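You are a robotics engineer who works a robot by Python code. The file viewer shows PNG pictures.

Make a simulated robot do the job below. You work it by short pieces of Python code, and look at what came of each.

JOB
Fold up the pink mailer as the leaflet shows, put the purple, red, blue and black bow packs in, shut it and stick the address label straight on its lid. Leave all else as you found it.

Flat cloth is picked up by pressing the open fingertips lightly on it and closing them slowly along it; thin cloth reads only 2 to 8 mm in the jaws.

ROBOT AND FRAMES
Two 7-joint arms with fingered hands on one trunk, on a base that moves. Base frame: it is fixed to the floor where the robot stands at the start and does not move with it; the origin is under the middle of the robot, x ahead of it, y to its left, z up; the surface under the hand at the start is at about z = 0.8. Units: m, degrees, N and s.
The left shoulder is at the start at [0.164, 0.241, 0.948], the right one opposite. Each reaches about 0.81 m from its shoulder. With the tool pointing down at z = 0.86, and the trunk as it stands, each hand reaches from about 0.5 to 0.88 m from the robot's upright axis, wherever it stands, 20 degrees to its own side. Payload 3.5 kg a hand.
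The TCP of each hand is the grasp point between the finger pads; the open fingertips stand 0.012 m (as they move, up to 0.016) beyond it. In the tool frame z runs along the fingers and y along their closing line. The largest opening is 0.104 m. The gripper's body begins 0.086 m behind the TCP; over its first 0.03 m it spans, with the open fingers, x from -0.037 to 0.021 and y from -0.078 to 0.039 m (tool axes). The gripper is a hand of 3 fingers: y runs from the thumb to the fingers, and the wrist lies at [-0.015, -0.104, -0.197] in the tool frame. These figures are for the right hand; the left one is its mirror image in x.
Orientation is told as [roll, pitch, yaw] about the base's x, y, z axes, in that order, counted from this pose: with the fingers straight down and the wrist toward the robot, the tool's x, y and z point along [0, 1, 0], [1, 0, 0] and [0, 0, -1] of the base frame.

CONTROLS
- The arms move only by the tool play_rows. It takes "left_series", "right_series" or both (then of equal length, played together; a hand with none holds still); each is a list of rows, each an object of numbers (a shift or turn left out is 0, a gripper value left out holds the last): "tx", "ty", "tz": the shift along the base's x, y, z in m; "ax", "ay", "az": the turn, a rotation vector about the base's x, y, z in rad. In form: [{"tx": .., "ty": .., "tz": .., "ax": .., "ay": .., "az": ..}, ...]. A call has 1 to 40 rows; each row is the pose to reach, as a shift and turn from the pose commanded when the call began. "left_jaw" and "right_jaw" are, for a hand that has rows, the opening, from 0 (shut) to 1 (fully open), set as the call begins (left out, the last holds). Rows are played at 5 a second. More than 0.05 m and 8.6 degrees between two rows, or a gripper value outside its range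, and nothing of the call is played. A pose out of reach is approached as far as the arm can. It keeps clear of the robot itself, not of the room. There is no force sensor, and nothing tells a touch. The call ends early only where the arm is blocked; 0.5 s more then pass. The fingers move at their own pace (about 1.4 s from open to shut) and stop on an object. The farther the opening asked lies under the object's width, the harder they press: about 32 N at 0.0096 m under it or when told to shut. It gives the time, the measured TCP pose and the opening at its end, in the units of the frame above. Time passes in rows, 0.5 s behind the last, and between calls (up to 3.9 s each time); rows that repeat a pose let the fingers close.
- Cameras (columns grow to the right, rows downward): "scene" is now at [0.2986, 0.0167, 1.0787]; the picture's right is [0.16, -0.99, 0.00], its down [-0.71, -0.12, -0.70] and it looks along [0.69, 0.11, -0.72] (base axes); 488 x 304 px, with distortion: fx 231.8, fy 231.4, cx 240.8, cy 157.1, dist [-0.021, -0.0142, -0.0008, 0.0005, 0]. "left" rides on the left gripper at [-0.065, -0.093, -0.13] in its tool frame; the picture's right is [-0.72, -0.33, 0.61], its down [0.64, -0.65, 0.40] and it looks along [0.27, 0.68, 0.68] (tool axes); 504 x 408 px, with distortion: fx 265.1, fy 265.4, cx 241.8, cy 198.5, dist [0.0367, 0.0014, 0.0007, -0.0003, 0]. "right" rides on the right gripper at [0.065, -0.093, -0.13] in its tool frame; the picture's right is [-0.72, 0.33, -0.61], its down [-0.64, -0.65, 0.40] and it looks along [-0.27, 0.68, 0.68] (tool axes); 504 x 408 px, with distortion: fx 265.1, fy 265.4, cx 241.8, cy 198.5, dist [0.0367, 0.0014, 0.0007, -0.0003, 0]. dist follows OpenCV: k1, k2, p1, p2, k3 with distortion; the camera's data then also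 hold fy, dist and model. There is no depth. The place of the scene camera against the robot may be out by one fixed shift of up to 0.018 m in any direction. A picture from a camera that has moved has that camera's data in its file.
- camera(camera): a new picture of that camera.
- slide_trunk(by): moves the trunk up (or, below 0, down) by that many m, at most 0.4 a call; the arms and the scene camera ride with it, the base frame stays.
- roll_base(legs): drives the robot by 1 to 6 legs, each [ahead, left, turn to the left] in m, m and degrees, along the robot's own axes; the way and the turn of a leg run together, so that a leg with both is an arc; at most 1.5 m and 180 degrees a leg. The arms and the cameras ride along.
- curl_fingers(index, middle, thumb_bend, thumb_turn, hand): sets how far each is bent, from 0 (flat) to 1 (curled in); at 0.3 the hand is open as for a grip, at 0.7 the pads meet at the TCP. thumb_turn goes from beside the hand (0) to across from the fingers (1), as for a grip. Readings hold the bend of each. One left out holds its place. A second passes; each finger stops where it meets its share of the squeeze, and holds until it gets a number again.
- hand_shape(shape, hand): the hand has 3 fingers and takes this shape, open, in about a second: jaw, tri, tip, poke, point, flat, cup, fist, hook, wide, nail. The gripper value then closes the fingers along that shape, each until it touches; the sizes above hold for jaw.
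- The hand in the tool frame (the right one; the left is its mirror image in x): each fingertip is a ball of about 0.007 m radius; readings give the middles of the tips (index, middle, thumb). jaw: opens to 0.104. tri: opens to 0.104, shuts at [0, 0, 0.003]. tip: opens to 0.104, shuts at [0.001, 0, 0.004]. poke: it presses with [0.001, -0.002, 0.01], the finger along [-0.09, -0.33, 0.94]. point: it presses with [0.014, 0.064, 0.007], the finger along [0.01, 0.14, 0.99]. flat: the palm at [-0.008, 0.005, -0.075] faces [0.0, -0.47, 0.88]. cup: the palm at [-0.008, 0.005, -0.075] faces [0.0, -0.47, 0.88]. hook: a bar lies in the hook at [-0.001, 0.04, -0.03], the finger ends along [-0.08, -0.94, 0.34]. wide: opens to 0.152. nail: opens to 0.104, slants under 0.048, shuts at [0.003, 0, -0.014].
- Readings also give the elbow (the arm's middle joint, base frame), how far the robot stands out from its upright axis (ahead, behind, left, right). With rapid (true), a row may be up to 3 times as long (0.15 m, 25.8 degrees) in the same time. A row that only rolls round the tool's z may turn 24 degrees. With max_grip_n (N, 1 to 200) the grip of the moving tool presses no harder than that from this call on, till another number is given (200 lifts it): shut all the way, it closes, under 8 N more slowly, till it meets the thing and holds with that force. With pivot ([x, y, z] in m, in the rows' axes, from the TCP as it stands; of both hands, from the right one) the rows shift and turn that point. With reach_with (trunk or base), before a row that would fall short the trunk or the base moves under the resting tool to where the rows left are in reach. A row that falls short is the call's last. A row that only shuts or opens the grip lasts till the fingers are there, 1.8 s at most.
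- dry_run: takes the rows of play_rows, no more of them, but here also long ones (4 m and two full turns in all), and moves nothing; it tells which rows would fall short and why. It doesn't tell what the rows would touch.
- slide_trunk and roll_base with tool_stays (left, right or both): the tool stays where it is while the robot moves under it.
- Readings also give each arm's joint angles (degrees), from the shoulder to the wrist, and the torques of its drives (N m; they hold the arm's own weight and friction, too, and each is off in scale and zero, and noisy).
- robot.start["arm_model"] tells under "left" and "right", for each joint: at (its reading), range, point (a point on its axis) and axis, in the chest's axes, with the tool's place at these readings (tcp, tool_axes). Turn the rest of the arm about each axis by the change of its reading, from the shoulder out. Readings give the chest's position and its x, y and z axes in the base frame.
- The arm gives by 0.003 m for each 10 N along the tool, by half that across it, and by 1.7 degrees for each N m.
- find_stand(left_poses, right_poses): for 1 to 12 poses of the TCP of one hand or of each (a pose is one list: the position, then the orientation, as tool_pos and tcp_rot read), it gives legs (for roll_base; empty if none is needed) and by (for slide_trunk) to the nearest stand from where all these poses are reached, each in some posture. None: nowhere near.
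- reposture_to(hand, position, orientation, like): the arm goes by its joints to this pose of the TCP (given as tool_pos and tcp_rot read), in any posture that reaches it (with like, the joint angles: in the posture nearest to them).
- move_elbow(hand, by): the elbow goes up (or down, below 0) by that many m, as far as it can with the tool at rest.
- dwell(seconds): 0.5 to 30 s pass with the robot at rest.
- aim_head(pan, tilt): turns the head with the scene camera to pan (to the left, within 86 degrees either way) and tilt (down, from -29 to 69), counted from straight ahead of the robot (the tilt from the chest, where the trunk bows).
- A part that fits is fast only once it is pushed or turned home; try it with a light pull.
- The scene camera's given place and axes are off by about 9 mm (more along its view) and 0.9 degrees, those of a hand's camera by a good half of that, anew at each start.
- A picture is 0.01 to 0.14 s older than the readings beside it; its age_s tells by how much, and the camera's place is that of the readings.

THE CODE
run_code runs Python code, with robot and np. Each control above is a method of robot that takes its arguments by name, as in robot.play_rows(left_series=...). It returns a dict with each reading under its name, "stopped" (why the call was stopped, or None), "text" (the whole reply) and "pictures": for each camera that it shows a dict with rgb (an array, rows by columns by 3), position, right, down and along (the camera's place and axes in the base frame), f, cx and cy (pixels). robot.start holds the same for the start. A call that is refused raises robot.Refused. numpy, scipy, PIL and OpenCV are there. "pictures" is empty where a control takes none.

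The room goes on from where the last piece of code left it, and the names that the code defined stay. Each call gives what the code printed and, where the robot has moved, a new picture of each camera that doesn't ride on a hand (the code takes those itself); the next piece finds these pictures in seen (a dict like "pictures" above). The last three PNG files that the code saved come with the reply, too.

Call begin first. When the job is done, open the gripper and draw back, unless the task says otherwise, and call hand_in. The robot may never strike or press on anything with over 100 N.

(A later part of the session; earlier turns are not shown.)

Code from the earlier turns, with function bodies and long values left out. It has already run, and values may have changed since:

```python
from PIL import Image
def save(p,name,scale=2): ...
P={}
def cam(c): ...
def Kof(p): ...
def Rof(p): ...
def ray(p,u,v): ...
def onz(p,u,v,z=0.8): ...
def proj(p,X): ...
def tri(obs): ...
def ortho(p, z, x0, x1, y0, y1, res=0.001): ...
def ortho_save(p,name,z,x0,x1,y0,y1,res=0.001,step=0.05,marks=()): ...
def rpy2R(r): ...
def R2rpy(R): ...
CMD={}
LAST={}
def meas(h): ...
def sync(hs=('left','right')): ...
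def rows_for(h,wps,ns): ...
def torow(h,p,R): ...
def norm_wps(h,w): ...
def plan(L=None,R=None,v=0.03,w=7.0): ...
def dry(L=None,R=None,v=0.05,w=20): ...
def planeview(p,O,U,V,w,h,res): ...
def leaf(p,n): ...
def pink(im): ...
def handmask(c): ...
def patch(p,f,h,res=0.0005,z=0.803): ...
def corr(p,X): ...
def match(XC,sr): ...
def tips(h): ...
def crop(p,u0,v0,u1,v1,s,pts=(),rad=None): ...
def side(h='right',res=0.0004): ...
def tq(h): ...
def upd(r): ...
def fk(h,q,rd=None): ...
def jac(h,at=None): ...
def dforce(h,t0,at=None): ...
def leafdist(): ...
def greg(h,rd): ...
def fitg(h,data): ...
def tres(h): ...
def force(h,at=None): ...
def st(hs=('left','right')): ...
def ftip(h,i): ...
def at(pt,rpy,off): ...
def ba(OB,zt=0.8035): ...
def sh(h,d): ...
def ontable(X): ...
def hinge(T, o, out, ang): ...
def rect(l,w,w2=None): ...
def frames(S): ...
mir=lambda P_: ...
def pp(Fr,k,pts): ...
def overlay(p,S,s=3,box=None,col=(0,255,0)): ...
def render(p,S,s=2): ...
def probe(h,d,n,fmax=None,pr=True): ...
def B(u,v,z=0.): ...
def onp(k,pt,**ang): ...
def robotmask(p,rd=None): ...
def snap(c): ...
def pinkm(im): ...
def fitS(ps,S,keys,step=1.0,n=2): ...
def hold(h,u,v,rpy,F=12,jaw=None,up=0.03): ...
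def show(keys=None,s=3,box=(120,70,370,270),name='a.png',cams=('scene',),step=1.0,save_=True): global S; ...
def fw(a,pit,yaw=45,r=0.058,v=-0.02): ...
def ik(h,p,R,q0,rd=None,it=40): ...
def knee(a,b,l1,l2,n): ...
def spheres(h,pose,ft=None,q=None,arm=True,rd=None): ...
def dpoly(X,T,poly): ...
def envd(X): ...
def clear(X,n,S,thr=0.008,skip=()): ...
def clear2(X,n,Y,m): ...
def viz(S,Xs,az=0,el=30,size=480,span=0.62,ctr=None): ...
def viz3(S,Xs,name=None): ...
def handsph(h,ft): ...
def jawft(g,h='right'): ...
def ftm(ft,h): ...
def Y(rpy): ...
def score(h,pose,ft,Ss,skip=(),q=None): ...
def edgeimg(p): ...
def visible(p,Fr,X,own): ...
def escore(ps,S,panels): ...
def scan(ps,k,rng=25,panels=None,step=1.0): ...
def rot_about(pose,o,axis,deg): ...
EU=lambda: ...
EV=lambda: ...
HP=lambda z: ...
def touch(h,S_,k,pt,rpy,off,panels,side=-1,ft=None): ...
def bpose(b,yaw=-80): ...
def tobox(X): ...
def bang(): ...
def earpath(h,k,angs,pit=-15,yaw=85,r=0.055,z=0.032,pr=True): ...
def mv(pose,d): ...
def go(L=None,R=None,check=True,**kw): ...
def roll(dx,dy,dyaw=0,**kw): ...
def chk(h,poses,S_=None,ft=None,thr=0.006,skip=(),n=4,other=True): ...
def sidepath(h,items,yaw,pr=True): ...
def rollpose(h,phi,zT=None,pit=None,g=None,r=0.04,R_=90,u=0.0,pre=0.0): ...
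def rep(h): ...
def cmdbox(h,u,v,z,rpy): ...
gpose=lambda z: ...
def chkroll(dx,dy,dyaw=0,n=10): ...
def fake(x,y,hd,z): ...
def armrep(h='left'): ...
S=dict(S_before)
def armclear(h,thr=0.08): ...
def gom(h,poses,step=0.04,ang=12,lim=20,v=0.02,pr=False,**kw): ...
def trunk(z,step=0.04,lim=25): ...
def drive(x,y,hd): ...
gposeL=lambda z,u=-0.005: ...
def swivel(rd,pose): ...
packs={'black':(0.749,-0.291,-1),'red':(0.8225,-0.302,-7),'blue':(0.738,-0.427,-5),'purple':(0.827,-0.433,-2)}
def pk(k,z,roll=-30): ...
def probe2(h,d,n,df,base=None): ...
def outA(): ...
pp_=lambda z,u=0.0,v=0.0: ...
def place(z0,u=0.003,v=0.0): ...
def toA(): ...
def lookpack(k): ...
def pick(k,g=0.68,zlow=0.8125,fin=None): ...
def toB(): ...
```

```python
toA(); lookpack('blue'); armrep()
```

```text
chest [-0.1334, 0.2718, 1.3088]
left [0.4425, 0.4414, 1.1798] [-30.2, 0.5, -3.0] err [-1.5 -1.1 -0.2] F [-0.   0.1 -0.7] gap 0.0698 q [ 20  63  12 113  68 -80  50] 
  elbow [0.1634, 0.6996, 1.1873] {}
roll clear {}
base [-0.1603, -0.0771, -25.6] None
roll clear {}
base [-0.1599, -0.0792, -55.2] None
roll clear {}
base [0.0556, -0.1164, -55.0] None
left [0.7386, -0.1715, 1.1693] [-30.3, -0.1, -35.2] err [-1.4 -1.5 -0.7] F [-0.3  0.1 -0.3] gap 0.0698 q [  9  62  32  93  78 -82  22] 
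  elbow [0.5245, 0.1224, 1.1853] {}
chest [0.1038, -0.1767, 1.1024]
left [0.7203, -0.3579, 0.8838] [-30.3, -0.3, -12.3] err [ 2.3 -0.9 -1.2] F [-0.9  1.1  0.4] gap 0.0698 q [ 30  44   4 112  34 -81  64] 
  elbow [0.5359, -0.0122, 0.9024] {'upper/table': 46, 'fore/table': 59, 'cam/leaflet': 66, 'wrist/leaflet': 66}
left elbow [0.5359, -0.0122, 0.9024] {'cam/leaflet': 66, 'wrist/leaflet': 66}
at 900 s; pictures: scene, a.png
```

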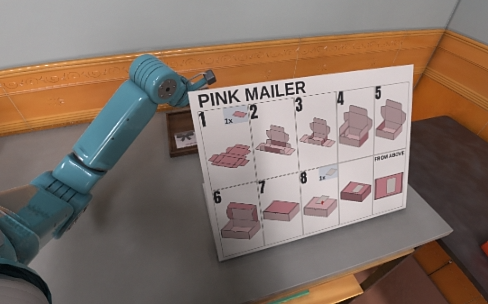

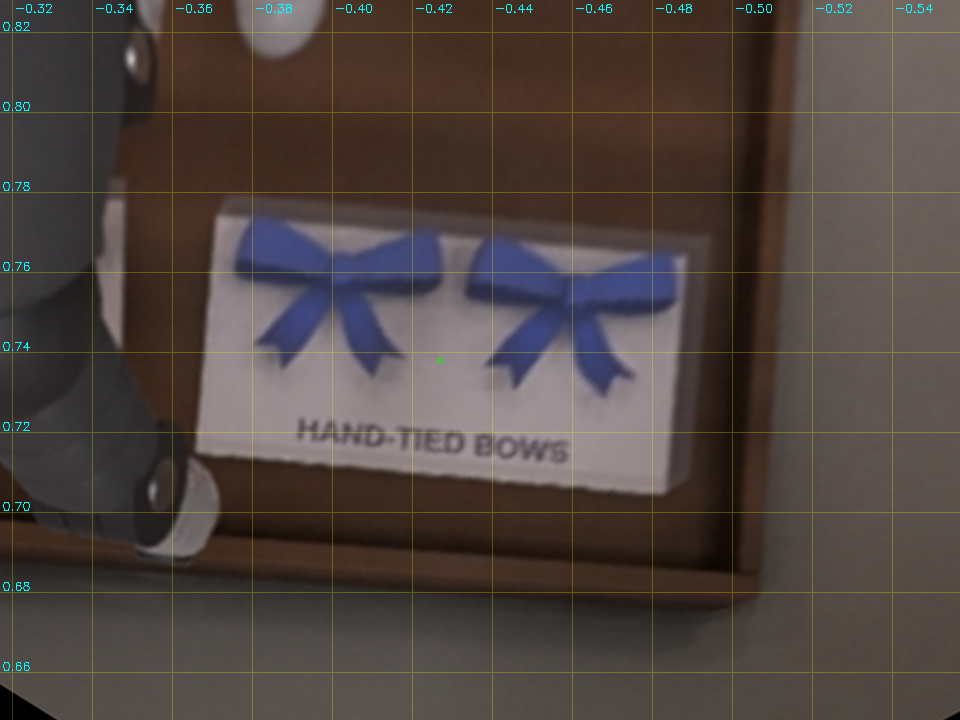

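```python
packs['blue']=(0.741,-0.426,-5)
pick('blue')
```

```text
[0.5669, 0.0339, 0.9658]
left [0.7406, -0.424, 0.8435] [-29.9, 0.3, -4.9] err [-0.6  0.   0. ] F [-0.8  1.   0.6] gap 0.0698 q [ 45  46 -22  97  26 -73  81] 
  elbow [0.5625, -0.0499, 0.9285] {'wrist/leaflet': 62, 'fore/leaflet': 71, 'upper/table': 74, 'cam/leaflet': 75}
left probe 6 steps df 2.4 tips [[0.782, -0.4308, 0.8171], [0.6979, -0.4236, 0.8165]]
left [0.7407, -0.4238, 0.8191] [-29.9, 0.1, -4.8] err [-0.5  0.2 -0.6] F [-1.3  0.9  3.9] gap 0.0528 q [ 43  45 -22  95  24 -70  82] 
[[ 0.774  -0.4287  0.816 ]
 [ 0.7061 -0.4233  0.8172]]
left [0.7395, -0.423, 0.8487] [-29.8, 0.1, -4.8] err [-1.7  1.  -1. ] F [ 0.2 -0.3 -0.3] gap 0.0524 q [ 45  46 -21  98  26 -74  81]
at 912 s; pictures: scene, a.png
```

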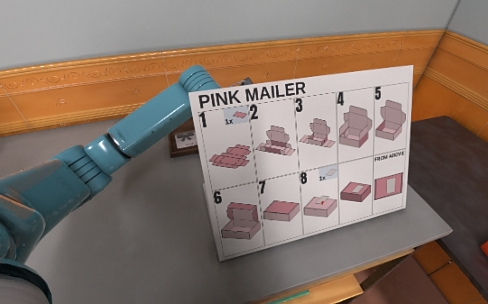

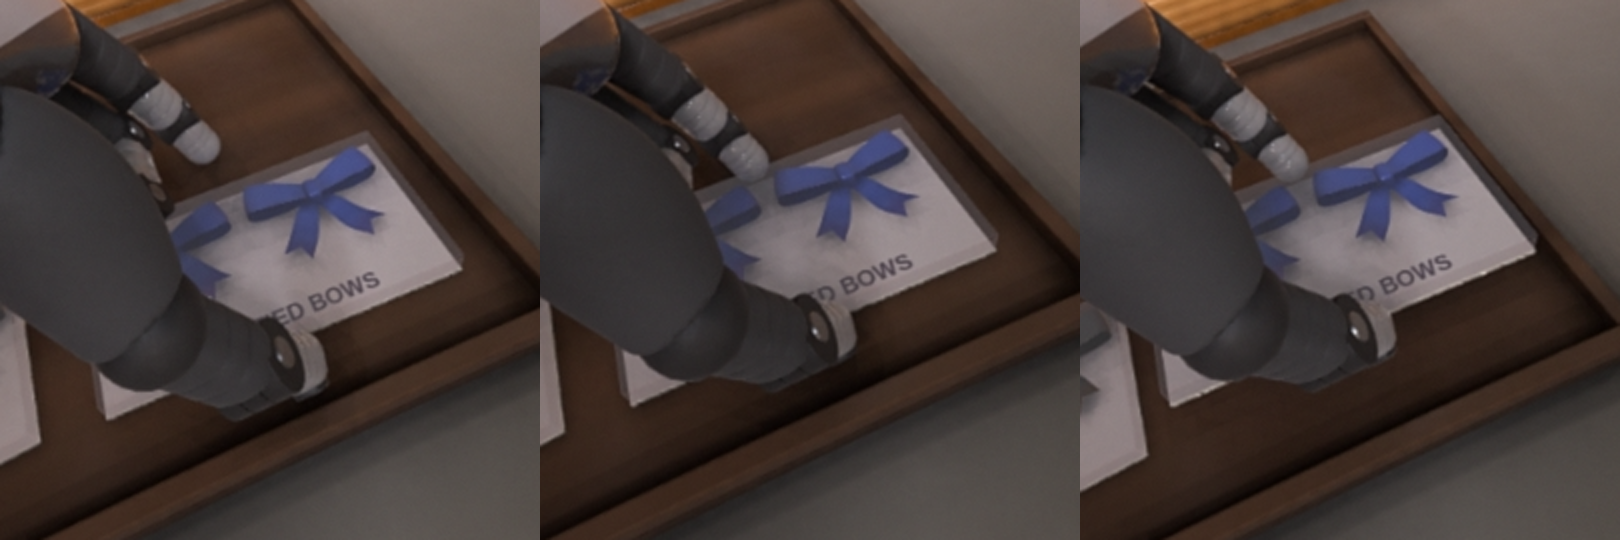

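```python
outA(); toB()
assert abs(S['x']-0.47)<0.012 and abs(S['y']-0.421)<0.012 and LAST['left_finger_gap']>0.045
place(0.027)
```

```text
left [0.758, -0.2117, 0.9588] [-30.1, 0.4, -34.9] err [-2.  -1.7 -1.2] F [ 0.2 -0.1 -0.4] gap 0.0519 q [  5  67  38  98  84 -77  25] 
  elbow [0.5499, 0.1017, 0.9955] {'fore/leaflet': 59, 'wrist/leaflet': 64}
chest [0.069, -0.129, 1.3108]
roll clear {}
base [-0.1607, -0.0447, -55.1] None
roll clear {}
base [-0.1594, -0.0477, -25.3] None
roll clear {}
base [-0.1623, 0.2808, -25.2] None
left [0.4388, 0.4402, 1.1619] [-30.0, 0.0, -3.2] err [-2.6 -1.8 -0.1] F [ 0.9 -0.2 -0.8] gap 0.0522 q [ 18  59  12 112  65 -80  47] 
  elbow [0.151, 0.6893, 1.171] {}
chest [-0.1018, 0.2517, 1.1383]
{'x': 0.4702, 'y': 0.4204, 'yaw': -3.0, 'F': 87.0, 'FL': 90.0, 'FR': 90.0, 'B': 89.0, 'lid': -6.0, 'DL': 0.0, 'BL': 90.0, 'BR': 90.0, 'R': 90.0, 'R1': 90.0, 'R2': 90.0, 'L': 90.0, 'L1': 90.0, 'L2': 90.0}
left [0.4738, 0.4205, 0.8432] [-29.9, 0.0, -3.1] err [ 0.5 -1.7 -1.3] F [-1.4  1.   1.5] gap 0.052 q [  8  49  12 108  56 -62  39] 
  elbow [0.1333, 0.6622, 0.9416] {'flange/F': 59, 'flange/L1': 65, 'flange/L2': 65, 'flange/FL': 69}
left probe 6 steps df 2.8 tips [[0.5065, 0.4189, 0.8307], [0.4398, 0.422, 0.832]]
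left [0.4423, 0.4443, 0.9748] [-30.0, -0.1, -3.0] err [ 0.9  0.4 -0.7] F [ 0.   0.5 -0. ] gap 0.07 q [  8  58  28 120  68 -79  47] 
  elbow [0.1466, 0.6901, 0.9866] {'flange/F': 74, 'flange/L1': 78, 'flange/L2': 78}
at 948 s; pictures: scene, b.png, c.png, a.png
```

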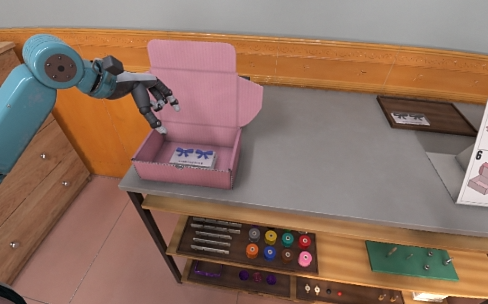

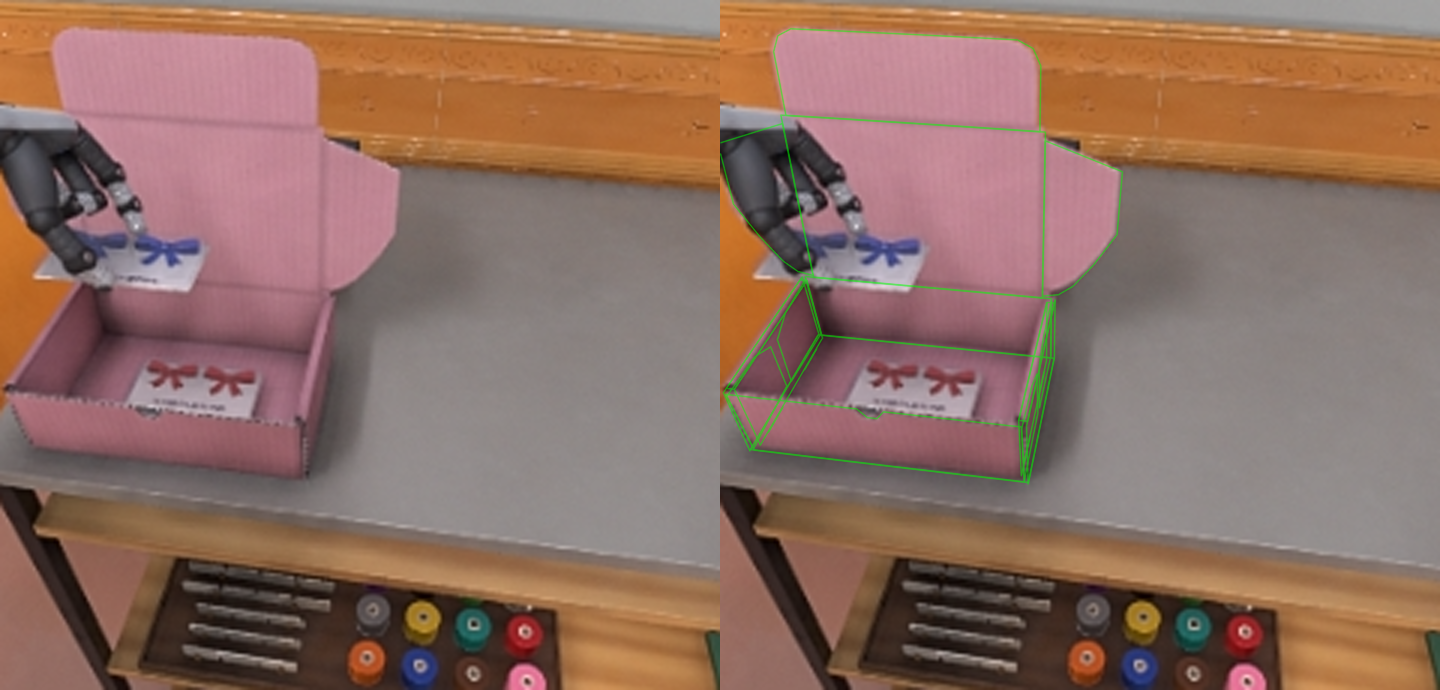

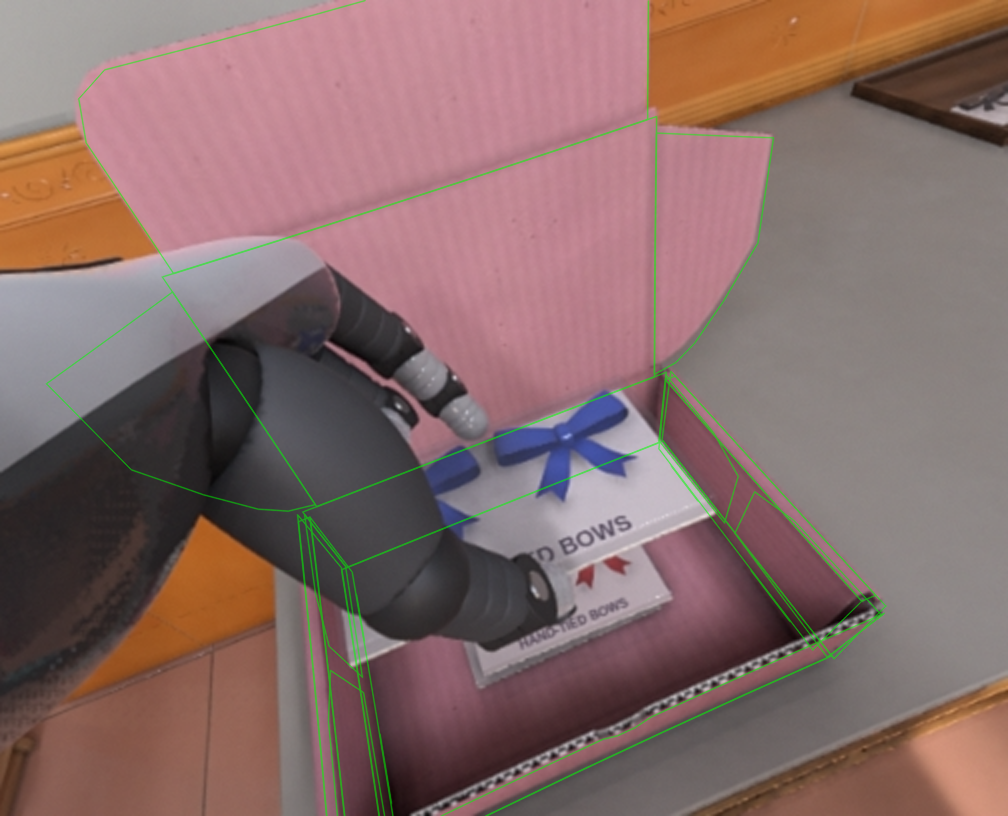

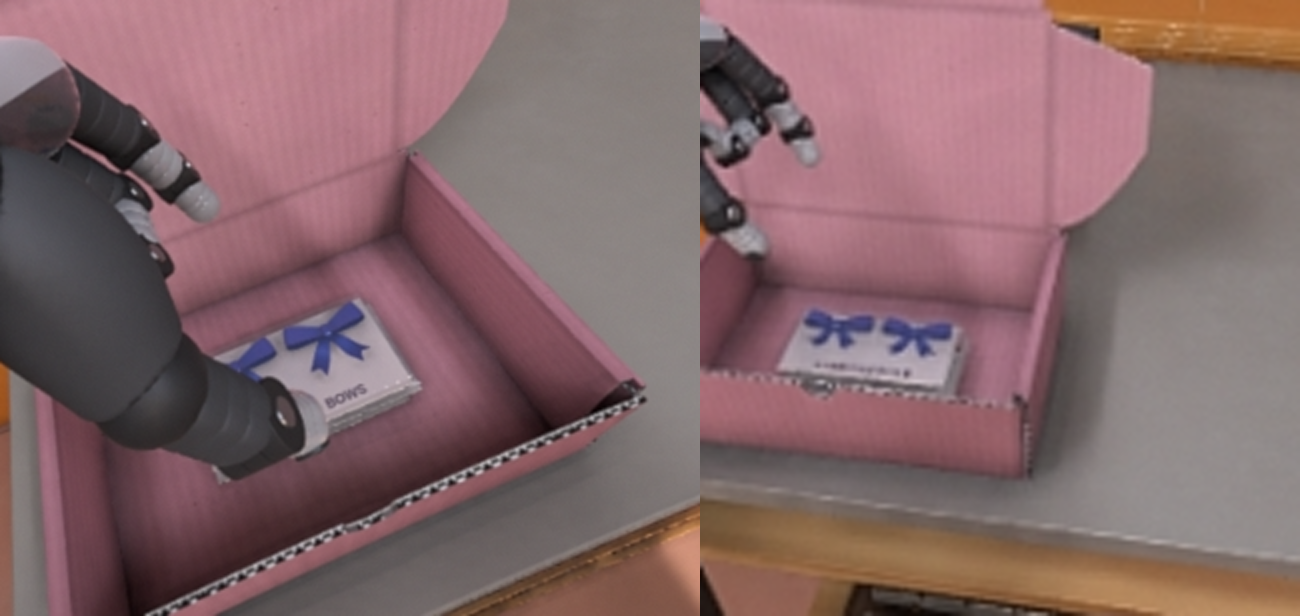

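```python
toA()
r=upd(robot.move_elbow(hand='left',by=0.05)); sync(['left']); armrep()
lookpack('black'); armrep()
```

```text
chest [-0.1435, 0.2715, 1.3087]
left [0.4405, 0.444, 1.1805] [-29.8, 0.0, -2.9] err [-2.2  1.6  0.5] F [ 0.4  0.  -0.5] gap 0.07 q [ 21  63  11 111  68 -79  49] 
  elbow [0.1553, 0.6985, 1.194] {}
roll clear {}
base [-0.1561, -0.0734, -25.3] None
roll clear {}
base [-0.1563, -0.0742, -55.4] None
roll clear {}
base [0.0593, -0.1065, -55.7] None
left [0.7393, -0.1693, 1.1697] [-29.9, -0.3, -35.0] err [-0.7  0.7 -0.3] F [-0.  -0.1  0.1] gap 0.07 q [  7  62  35  94  78 -83  22] 
  elbow [0.5269, 0.1159, 1.1797] {}
chest [0.1049, -0.177, 1.1042]
left elbow [0.5268, 0.1246, 0.9818] {'upper/DR': 61}
left [0.7289, -0.2214, 0.8862] [-29.8, -0.3, -11.8] err [-0.1 -0.4  1.2] F [-0.6  0.9  0.8] gap 0.07 q [-13  56  41 120  54 -68  60] 
  elbow [0.5063, 0.1288, 0.95] {'upper/DR': 59, 'fore/DR': 72}
left elbow [0.5063, 0.1288, 0.95] {'upper/DR': 65}
at 970 s; pictures: scene, a.png
```

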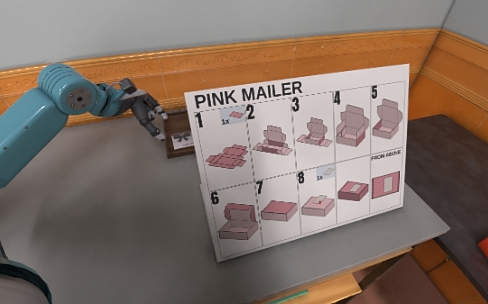

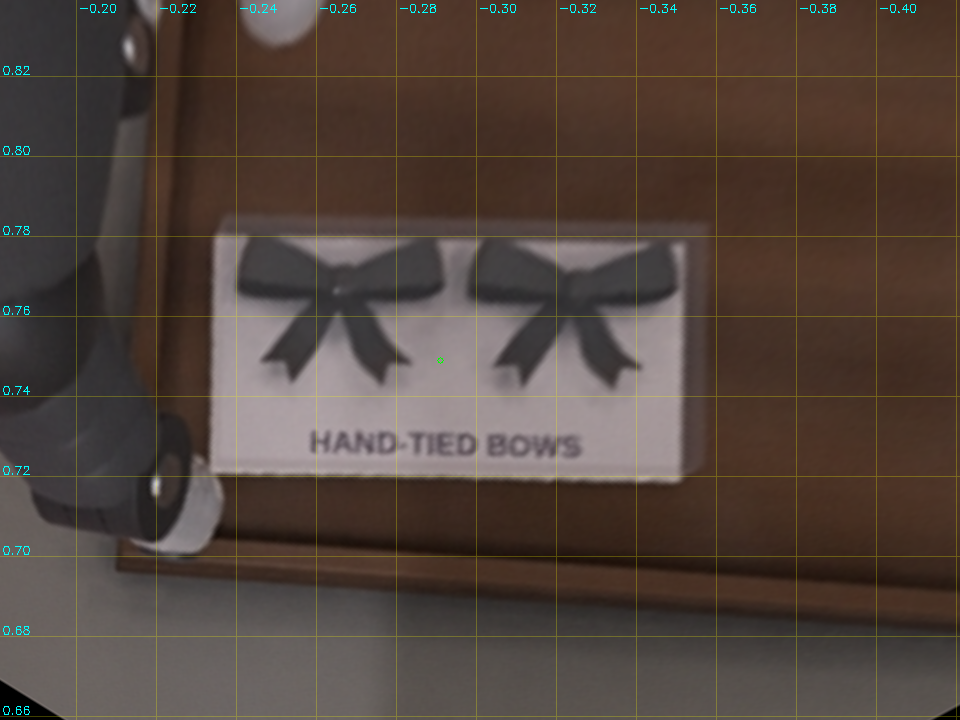

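```python
st()
print(packs)
```

```text
left [0.7289, -0.2214, 0.8862] [-29.8, -0.3, -11.8] err [-0.1 -0.4  1.2] F [-0.6  0.9  0.8] gap 0.07 q [-13  56  41 120  54 -68  60] 
right [0.0137, -0.6291, 1.0365] [0.0, -14.6, -24.9] err [ 0.2 -0.5 -1.1] F [-0.2 -0.9 -1.3] gap 0.0397 q [ 70 115 -41 135 117 -42  -6] leaf 0.43
{'black': (0.749, -0.291, -1), 'red': (0.829, -0.3, -7), 'blue': (0.741, -0.426, -5), 'purple': (0.827, -0.433, -2)}
at 970 s; pictures: none, as the robot has not moved
```

```python
packs['black']=(0.751,-0.292,-1)
print(LAST['left_elbow'])
pick('black')
st()
```

```text
[0.5063, 0.1288, 0.95]
[0.5157, 0.1539, 1.0151]
left [0.7519, -0.2895, 0.8406] [-30.1, 0.0, -1.1] err [ 0.9  0.5 -2.9] F [ 1.1 -0.4  0. ] gap 0.07 q [-29  94  22 113  36 -46 118] 
  elbow [0.5851, 0.0779, 1.1046] {'upper/DR': 52, 'fore/DR': 65}
left probe 5 steps df 3.4 tips [[0.7928, -0.2934, 0.8182], [0.7069, -0.291, 0.8184]]
left [0.7517, -0.2899, 0.8203] [-30.2, 0.0, -1.2] err [ 0.7  0.1 -0.9] F [-2.2  2.4  6.4] gap 0.0521 q [-34  97  20 112  31 -42 126] 
[[ 0.7837 -0.2917  0.817 ]
 [ 0.716  -0.2913  0.8181]]
left [0.7515, -0.289, 0.8508] [-30.1, 0.0, -1.2] err [ 0.5  1.  -0.4] F [-1.1  2.2  2.4] gap 0.0521 q [-27  92  22 114  38 -48 115] 
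left [0.7515, -0.289, 0.8508] [-30.1, 0.0, -1.2] err [ 0.5  1.  -0.4] F [-1.1  2.2  2.4] gap 0.0521 q [-27  92  22 114  38 -48 115] 
right [0.0137, -0.6291, 1.0365] [0.0, -14.8, -24.8] err [ 0.2 -0.5 -1.1] F [-0.4 -0.9 -0.9] gap 0.0397 q [ 70 115 -41 135 117 -42  -6] leaf 0.43
at 981 s; pictures: scene, a.png
```

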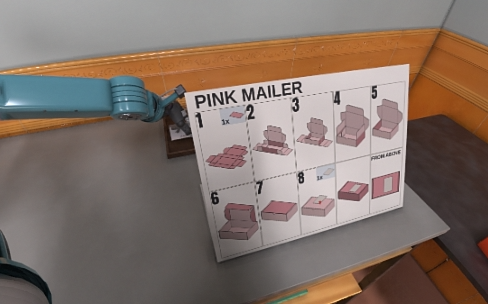

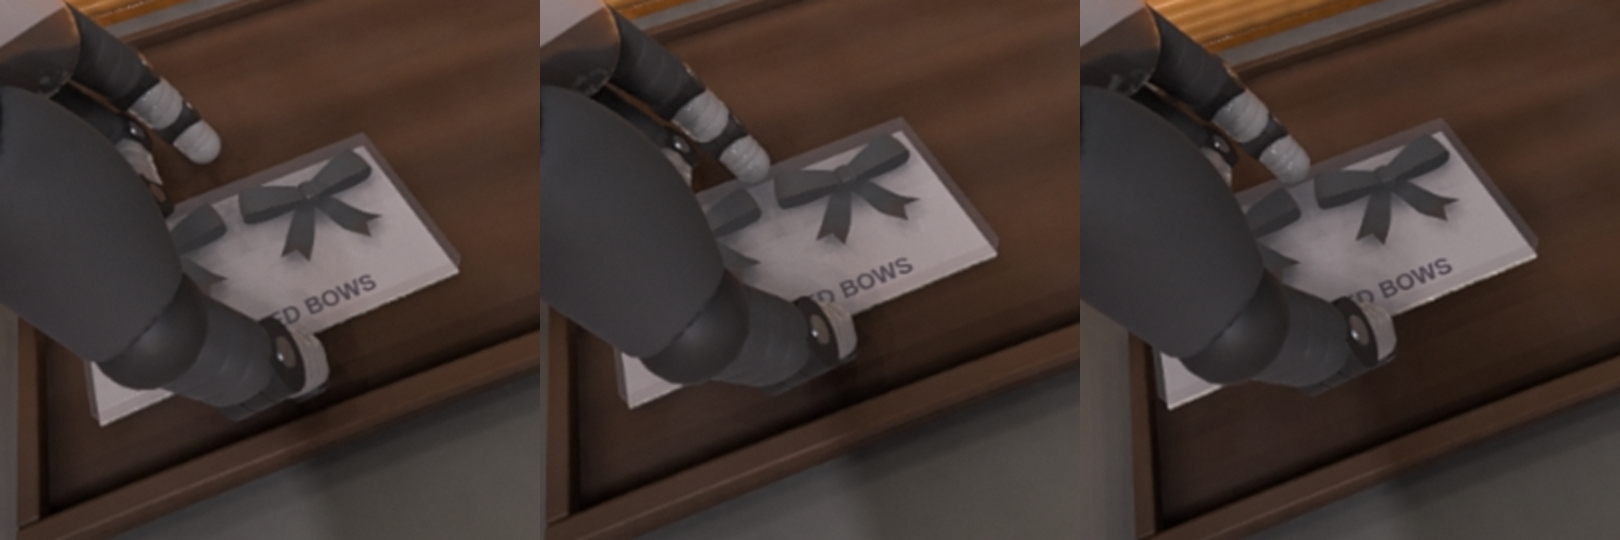

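```python
outA()
Image.fromarray(overlay(snap('left'),None,2)).save('a.png')
toB()
print(S)
```

```text
left [0.7589, -0.2103, 0.9586] [-30.2, 0.2, -35.0] err [-1.1 -0.3 -1.4] F [-0.2  0.8  0.5] gap 0.0 q [-20  73  52  98  93 -66  24] 
  elbow [0.5467, 0.125, 1.0341] {'upper/DR': 61, 'fore/DR': 74}
chest [0.0719, -0.13, 1.3098]
roll clear {}
base [-0.1571, -0.0549, -55.5] None
roll clear {}
base [-0.1592, -0.054, -24.9] None
roll clear {}
base [-0.156, 0.2722, -25.5] None
Traceback (most recent call last):
  File "code113", line 3, in <module>
    toB()
    ~~~^^
  File "code106", line 6, in toB
    assert LAST['left_finger_gap']>0.045
           ^^^^^^^^^^^^^^^^^^^^^^^^^^^^^
AssertionError
at 996 s; pictures: scene, a.png
```

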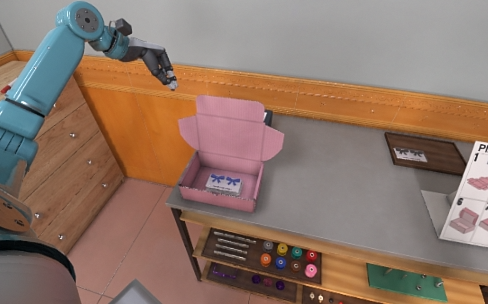

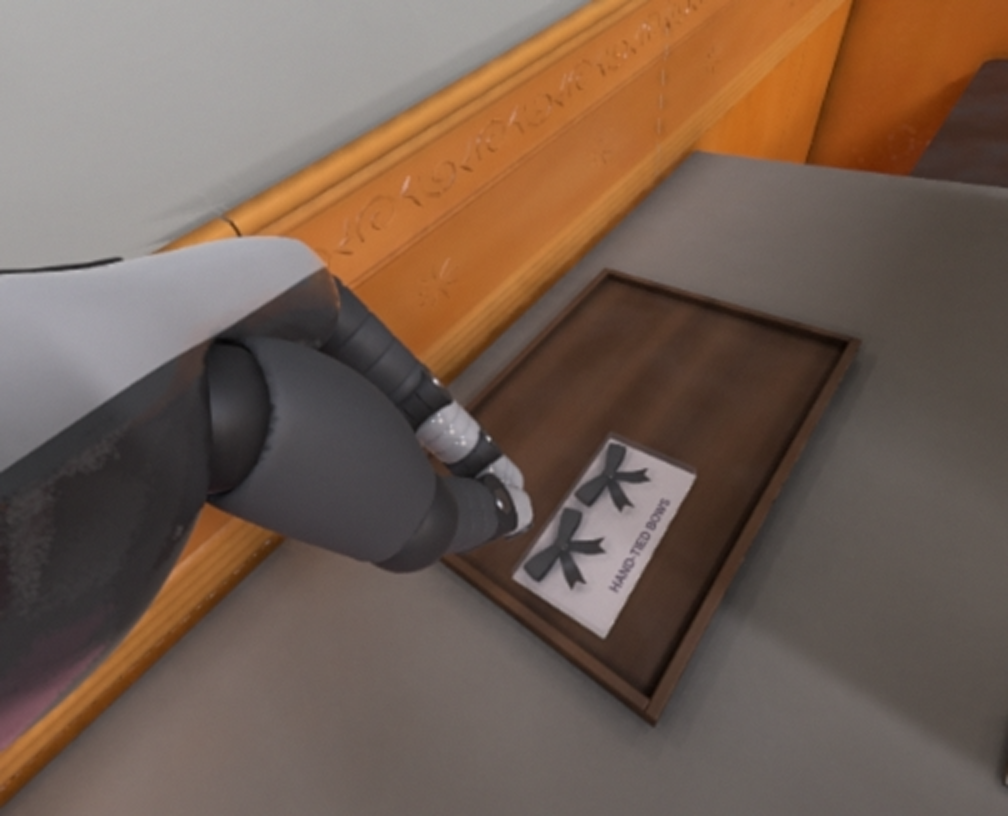

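```python
toA()
st()
go(L=(None,None),lj=0.68,quiet=True,hold=3,check=False)
packs['black']=(0.765,-0.28,-1)
gom('left',([0.745,-0.21,0.90],[-30,0,-12]))
p=snap('left'); P['pk_black2']=p; ortho_save(p,'a.png',0.815,0.66,0.90,-0.42,-0.17,res=0.00025,step=0.02,marks=[(0.765,-0.28)])
save(p,'b.png',2)
```

```text
chest [-0.1356, 0.2638, 1.3099]
left [0.4981, 0.5447, 1.1805] [-30.0, 0.3, -4.5] err [0.2 1.  0.5] F [ 0.6 -0.3 -0.4] gap 0.0 q [ 22  66  16  87  79 -78  23] 
  elbow [0.1574, 0.7016, 1.2109] {}
roll clear {}
base [-0.1586, -0.0754, -25.0] None
roll clear {}
base [-0.1608, -0.0777, -54.8] None
roll clear {}
base [0.0632, -0.1112, -55.2] None
left [0.7395, -0.1693, 1.1675] [-30.2, 0.1, -34.7] err [-0.5  0.7 -2.5] F [ 0.2 -0.2 -0.6] gap 0.0 q [  7  62  33  95  78 -82  23] 
  elbow [0.5269, 0.1238, 1.1833] {}
chest [0.1106, -0.1759, 1.1023]
left [0.7407, -0.1701, 0.9607] [-30.1, 0.1, -34.8] err [ 0.9 -0.5 -0.9] F [ 0.2 -0.1 -0.3] gap 0.0 q [ 10  54  50 104  76 -94  21] 
right [0.0222, -0.6296, 1.0364] [-0.1, -14.9, -24.2] err [-1.1  0.5  0. ] F [-0.3 -0.8 -1. ] gap 0.0397 q [ 71 114 -42 135 117 -42  -6] leaf 0.42
left [0.7452, -0.2097, 0.8996] [-30.0, 0.1, -12.3] err [ 0.2  0.3 -0.4] F [ 0.1 -0.  -0.2] gap 0.0667 q [  7  44  40 117  51 -85  46] 
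  elbow [0.5033, 0.0718, 0.8923] {'upper/table': 38, 'fore/table': 51}
at 1013 s; pictures: scene, a.png, b.png
```

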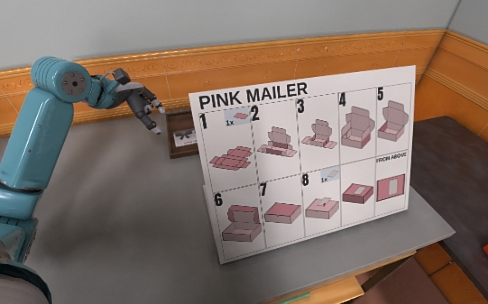

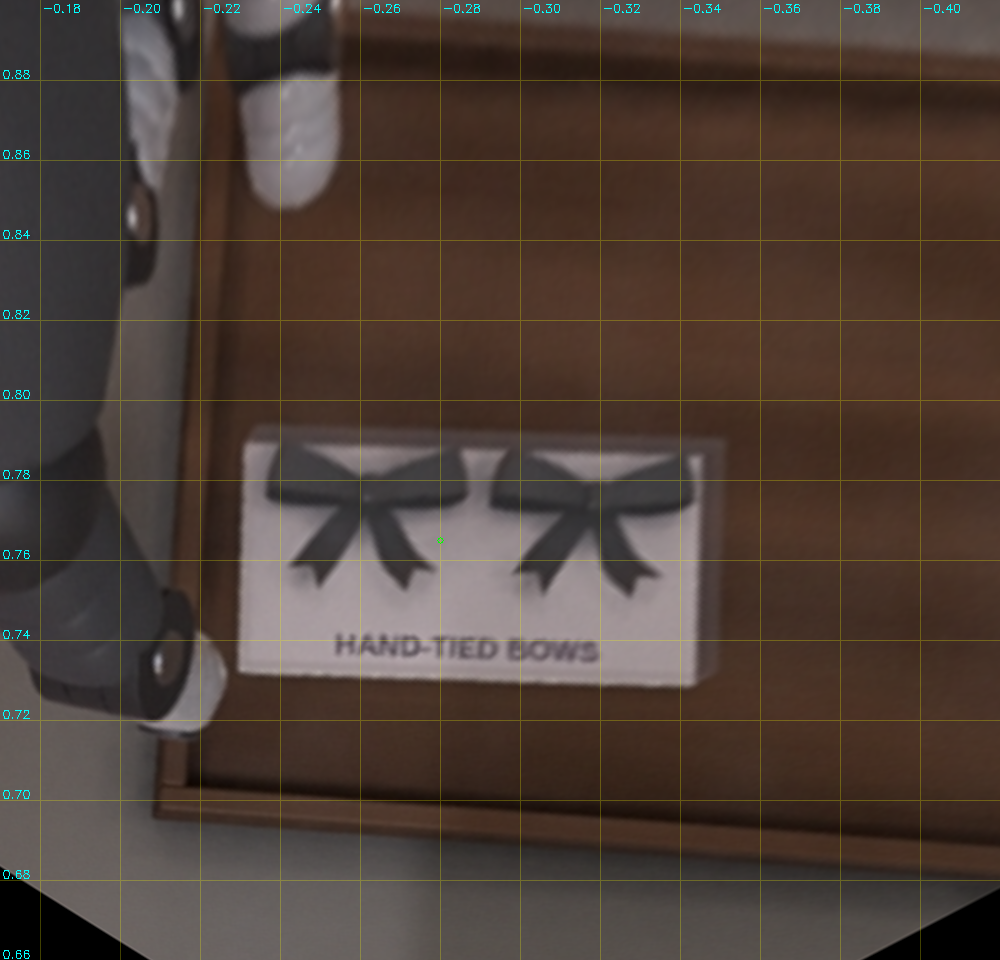

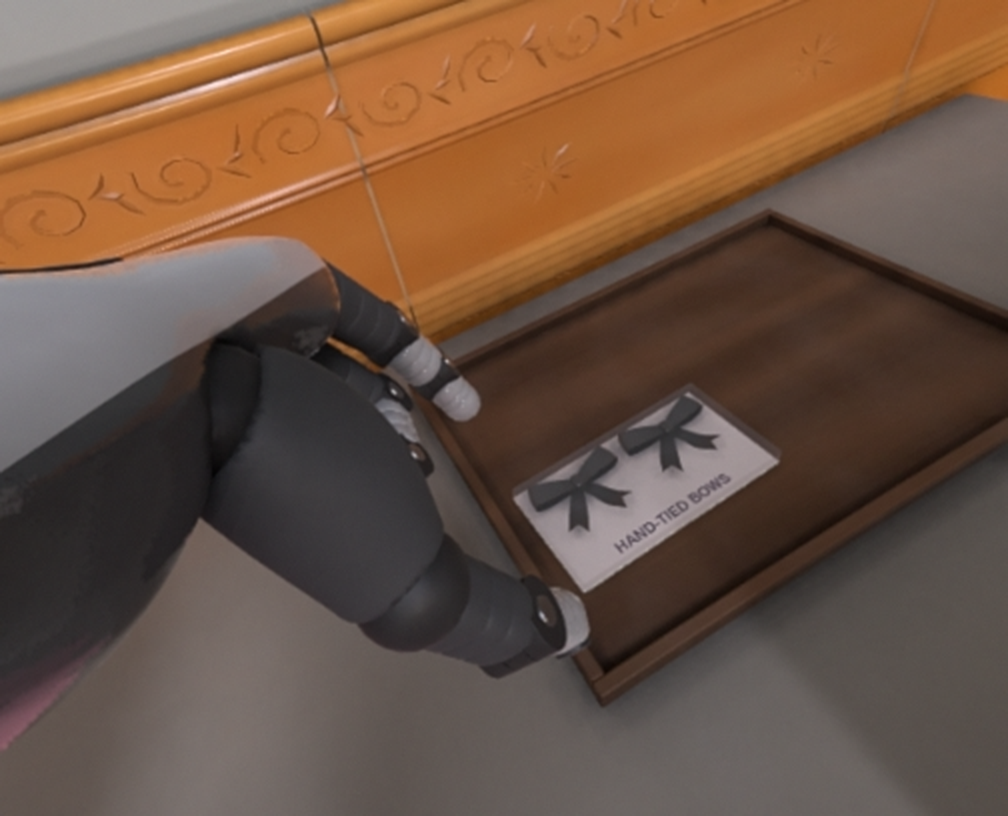

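```python
print(p['position'])
ortho_save(p,'b.png',0.808,0.68,0.84,-0.38,-0.20,res=0.00025,step=0.02,marks=[(0.7635,-0.290)])
packs['black']=(0.7625,-0.290,-1.5)
k='black'
r=upd(robot.move_elbow(hand='left',by=0.07)); sync(['left']); print(r['left_elbow'])
gom('left',pk(k,0.84),lj=0.68)
go(L=pk(k,0.8245),v=0.008)
print(tips('left'))
f0=force('left')
for i in range(8):
    go(L=sh('left',[0,0,-0.0015]),quiet=True,check=False)
    f=force('left')-f0
    print(i,np.round(f,1),np.round(tips('left')[[0,2]],4).tolist())
    if f[2]>2.5: break
Image.fromarray(overlay(snap('left'),None,3,(130,130,400,400))).save('a.png')
```

```text
[ 0.6557 -0.1763  1.0426]
[0.5157, 0.1358, 0.9662]
left [0.7614, -0.2888, 0.8426] [-29.9, -0.1, -1.7] err [-1.2 -0.8 -0.9] F [-1.4  1.3  1.6] gap 0.0667 q [ 10  65   4 112  37 -63  87] 
  elbow [0.5548, 0.0827, 0.971] {'upper/DR': 59, 'fore/DR': 72}
left [0.7619, -0.2883, 0.8269] [-30.0, -0.2, -1.8] err [-0.7 -0.3 -1.1] F [-1.6  1.8  1.9] gap 0.0667 q [  9  63   3 111  35 -62  86] 
[[ 0.8047 -0.292   0.8247]
 [ 0.7591 -0.2571  0.863 ]
 [ 0.7178 -0.2881  0.8249]]
0 [-0.5  0.5  0.5] [[0.805, -0.2917, 0.8238], [0.7181, -0.2878, 0.8238]]
1 [-0.   0.1 -0. ] [[0.8047, -0.2926, 0.8224], [0.7178, -0.2887, 0.8226]]
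2 [-0.2  0.3  0.3] [[0.8047, -0.2911, 0.8213], [0.7178, -0.2872, 0.8215]]
3 [-0.5  0.4  0.3] [[0.8041, -0.2914, 0.8188], [0.7172, -0.2875, 0.819]]
4 [-0.9  1.   1.2] [[0.8053, -0.292, 0.8177], [0.7184, -0.2881, 0.8179]]
5 [ 0.8 -0.   2.3] [[0.8055, -0.291, 0.8161], [0.7181, -0.2884, 0.8166]]
6 [ 0.8 -0.5  4.5] [[0.8046, -0.2904, 0.8168], [0.7183, -0.2871, 0.8178]]
at 1021 s; pictures: scene, b.png, a.png
```

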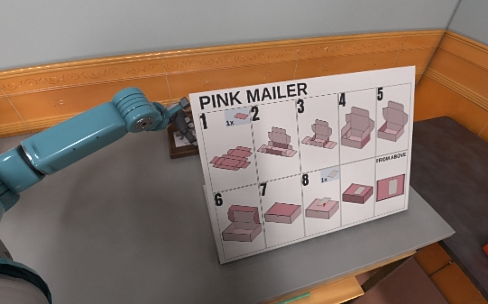

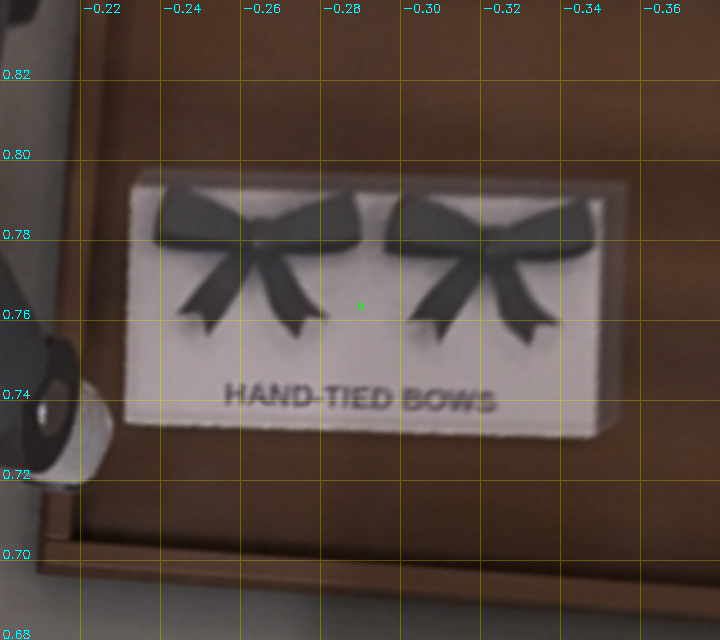

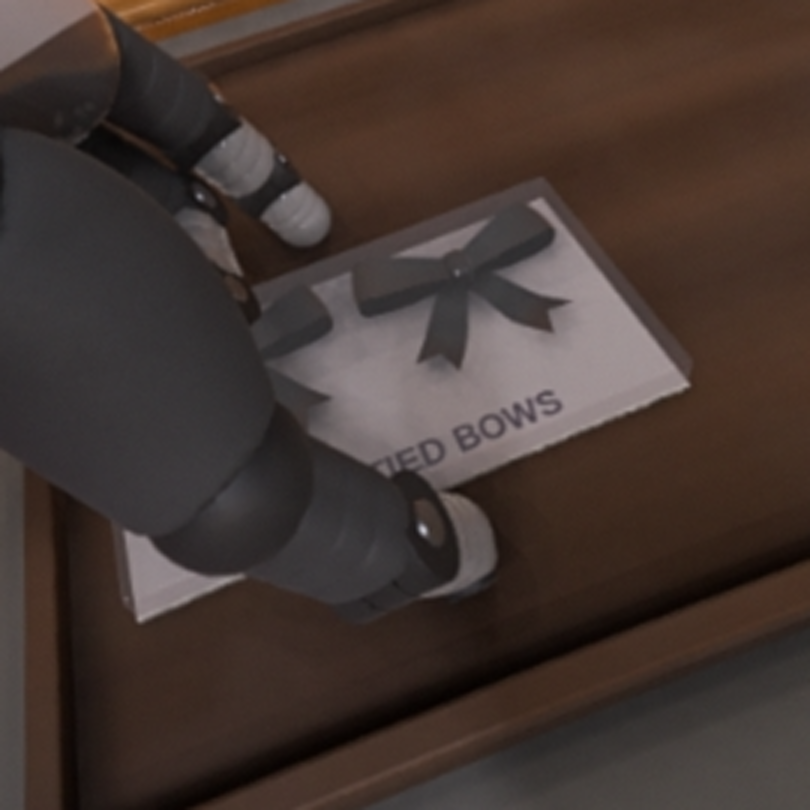

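```python
go(L=sh('left',[0,0,0.0005]),quiet=True,check=False)
go(L=(None,None),lj=0.0,max_grip_n=6,hold=4,v=0.002); print(tips('left')[[0,2]])
b=overlay(snap('left'),None,2,(130,130,400,400))
go(L=sh('left',[0,0,0.012]),v=0.004); print(tips('left')[[0,2]])
c=overlay(snap('left'),None,2,(130,130,400,400))
for i in range(3):
    upd(robot.dwell(seconds=2)); print(LAST['left_finger_gap'],np.round(tips('left')[[0,2]],4).tolist())
d=overlay(snap('left'),None,2,(130,130,400,400))
Image.fromarray(np.hstack([b,c,d])).save('a.png')
```

```text
left [0.7609, -0.2873, 0.8203] [-30.2, -0.2, -2.0] err [-1.7  0.7  2.3] F [-2.   1.2  6.2] gap 0.0531 q [  9  63   2 110  34 -60  86] 
[[ 0.7928 -0.2905  0.8165]
 [ 0.7243 -0.2896  0.8183]]
left [0.7625, -0.2878, 0.8289] [-30.0, -0.2, -1.8] err [-0.1  0.2 -1.1] F [-1.2  1.8  1.4] gap 0.0526 q [  9  64   3 111  35 -61  87] 
[[ 0.7944 -0.2908  0.8251]
 [ 0.726  -0.2897  0.8265]]
0.0524 [[0.7946, -0.2908, 0.825], [0.7266, -0.2902, 0.8272]]
0.0524 [[0.7946, -0.2908, 0.8249], [0.7266, -0.2902, 0.8271]]
0.0524 [[0.7946, -0.2908, 0.8249], [0.7266, -0.2902, 0.8271]]
at 1030 s; pictures: scene, a.png
```

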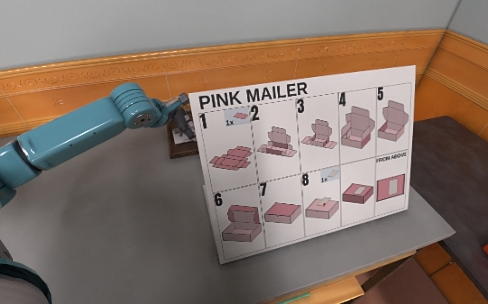

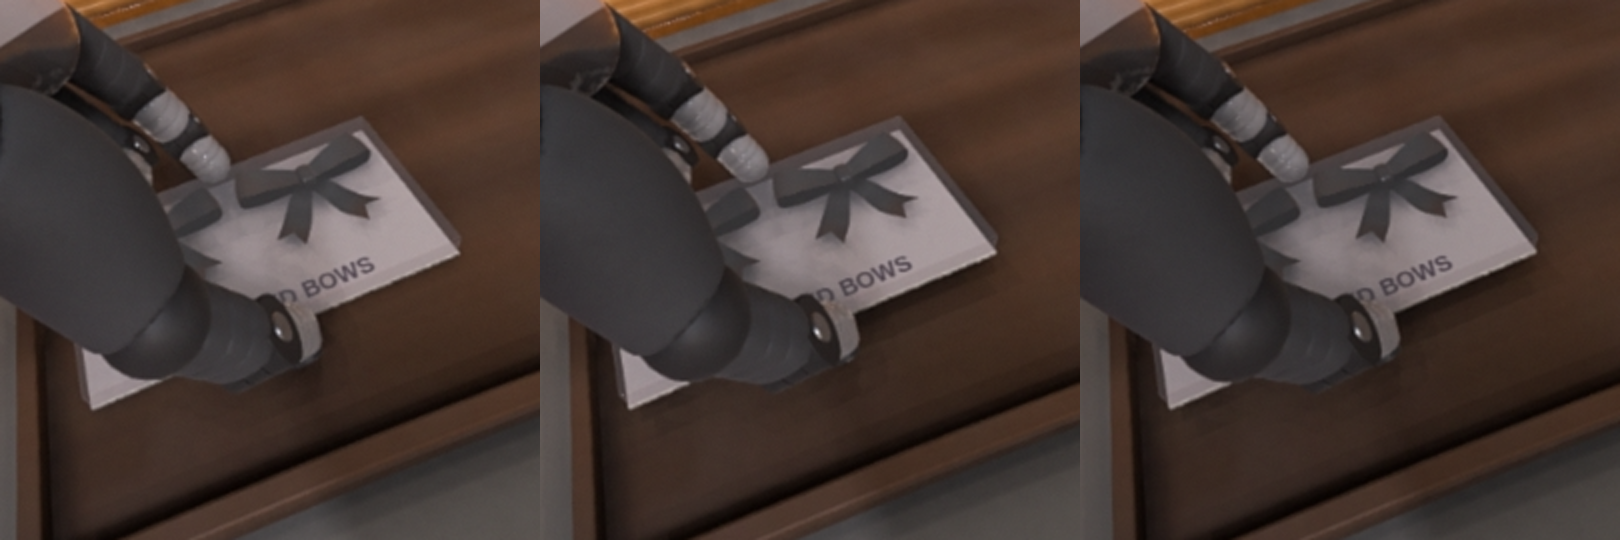

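```python
z_now=CMD['left'][0][2]
go(L=sh('left',[0,0,0.016]),v=0.006)
go(L=sh('left',[0.001,0.038,0]),v=0.008)
a=overlay(snap('left'),None,2,(100,130,400,408))
ims=[a]
f0=force('left')
for i in range(8):
    go(L=sh('left',[0,0,-0.002]),quiet=True,check=False)
    f=force('left')-f0
    print(i,np.round(f,1),LAST['left_finger_gap'],np.round(tips('left')[[0,2]],4).tolist())
    if i in(3,): ims.append(overlay(snap('left'),None,2,(100,130,400,408)))
    if f[2]>2.0: break
ims.append(overlay(snap('left'),None,2,(100,130,400,408)))
Image.fromarray(np.hstack(ims)).save('a.png')
```

```text
left [0.7617, -0.2886, 0.8439] [-30.0, -0.2, -1.8] err [-0.9 -0.6 -2.1] F [-0.1  0.4  0.4] gap 0.0524 q [ 10  66   4 112  37 -63  87] 
left [0.7649, -0.2501, 0.846] [-30.0, -0.3, -1.8] err [ 1.3 -0.1  0. ] F [-2.5  2.7  3.1] gap 0.0524 q [ -5  65  20 114  40 -61  83] 
0 [ 0.1  0.1 -0.4] 0.0524 [[0.797, -0.2541, 0.8402], [0.729, -0.2535, 0.8424]]
1 [ 0.5 -0.4 -1. ] 0.0524 [[0.7968, -0.2548, 0.838], [0.7288, -0.2542, 0.8402]]
2 [ 0.4 -0.3 -0.7] 0.0524 [[0.796, -0.2534, 0.836], [0.728, -0.2528, 0.8382]]
3 [-0.   0.2 -0.1] 0.0524 [[0.7957, -0.2537, 0.8343], [0.7277, -0.2531, 0.8365]]
4 [ 0.6 -0.7 -1.2] 0.0524 [[0.7949, -0.2528, 0.8317], [0.7269, -0.2522, 0.8339]]
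5 [ 0.6 -0.5 -0.9] 0.0524 [[0.797, -0.2528, 0.83], [0.729, -0.2522, 0.8322]]
6 [ 0.7 -0.6 -1.2] 0.0524 [[0.7962, -0.2535, 0.8284], [0.7282, -0.2529, 0.8306]]
7 [ 0.7 -0.6 -1.1] 0.0524 [[0.7949, -0.2523, 0.826], [0.7269, -0.2517, 0.8281]]
at 1037 s; pictures: scene, a.png
```

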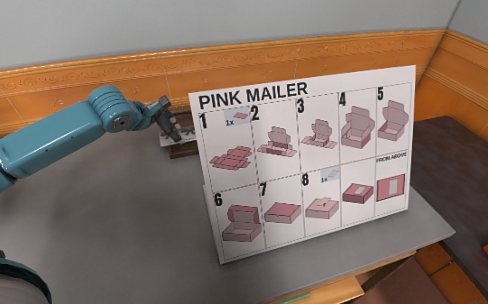

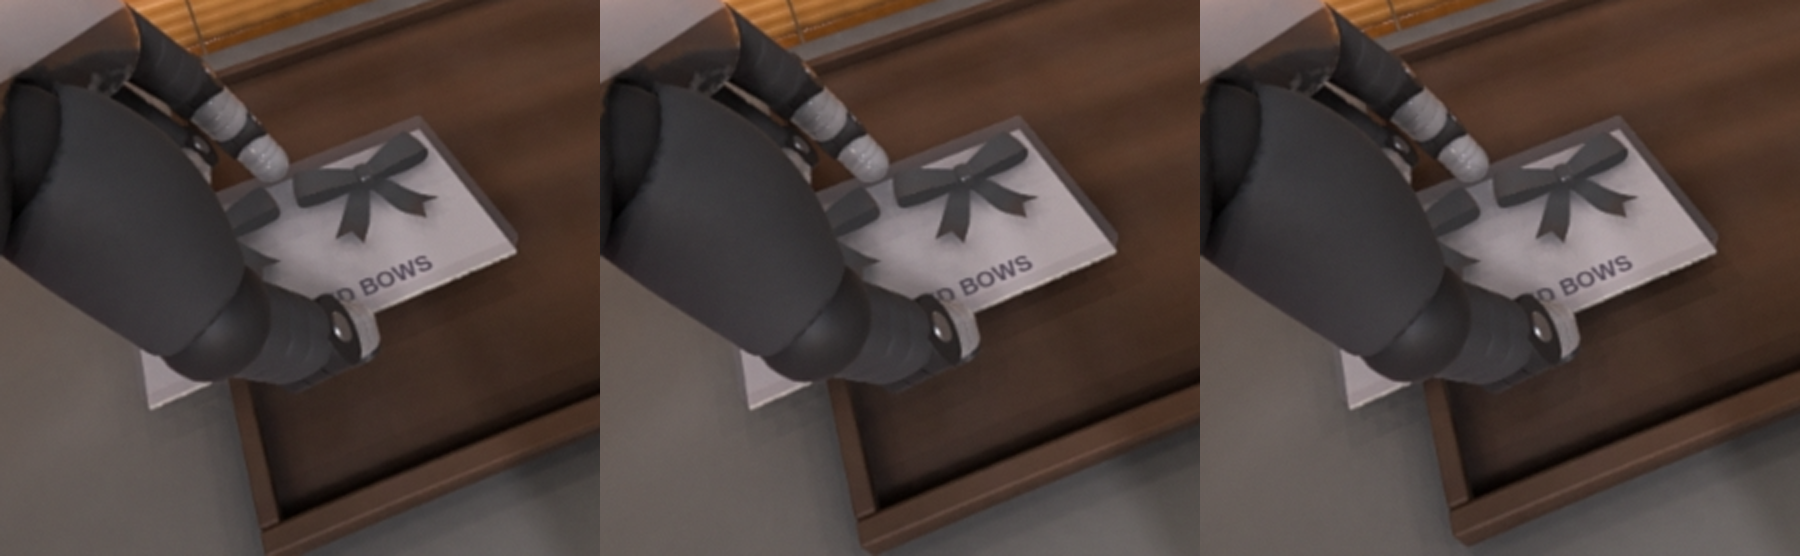

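```python
ims=[]
f0=force('left')
for i in range(6):
    go(L=sh('left',[0,0,-0.0012]),quiet=True,check=False)
    f=force('left')-f0
    print(i,np.round(f,1),LAST['left_finger_gap'],np.round(tips('left')[[0,2]],4).tolist())
    if i in(1,3): ims.append(overlay(snap('left'),None,2,(100,130,400,408)))
    if f[2]>1.5: break
ims.append(overlay(snap('left'),None,2,(100,130,400,408)))
Image.fromarray(np.hstack(ims)).save('a.png')
```

```text
0 [-0.3  0.5  0.4] 0.0524 [[0.7953, -0.253, 0.8245], [0.7273, -0.2524, 0.8267]]
1 [-0.2  0.2  0.4] 0.0524 [[0.7946, -0.2523, 0.8232], [0.7266, -0.2517, 0.8253]]
2 [-0.4  0.5  0.8] 0.0524 [[0.795, -0.2524, 0.8223], [0.727, -0.2518, 0.8245]]
3 [ 1.8 -2.5 -1.4] 0.0524 [[0.7956, -0.253, 0.8199], [0.7276, -0.2524, 0.822]]
4 [-0.8  0.3  2.4] 0.0529 [[0.7955, -0.2531, 0.82], [0.7282, -0.2507, 0.821]]
at 1039 s; pictures: scene, a.png
```

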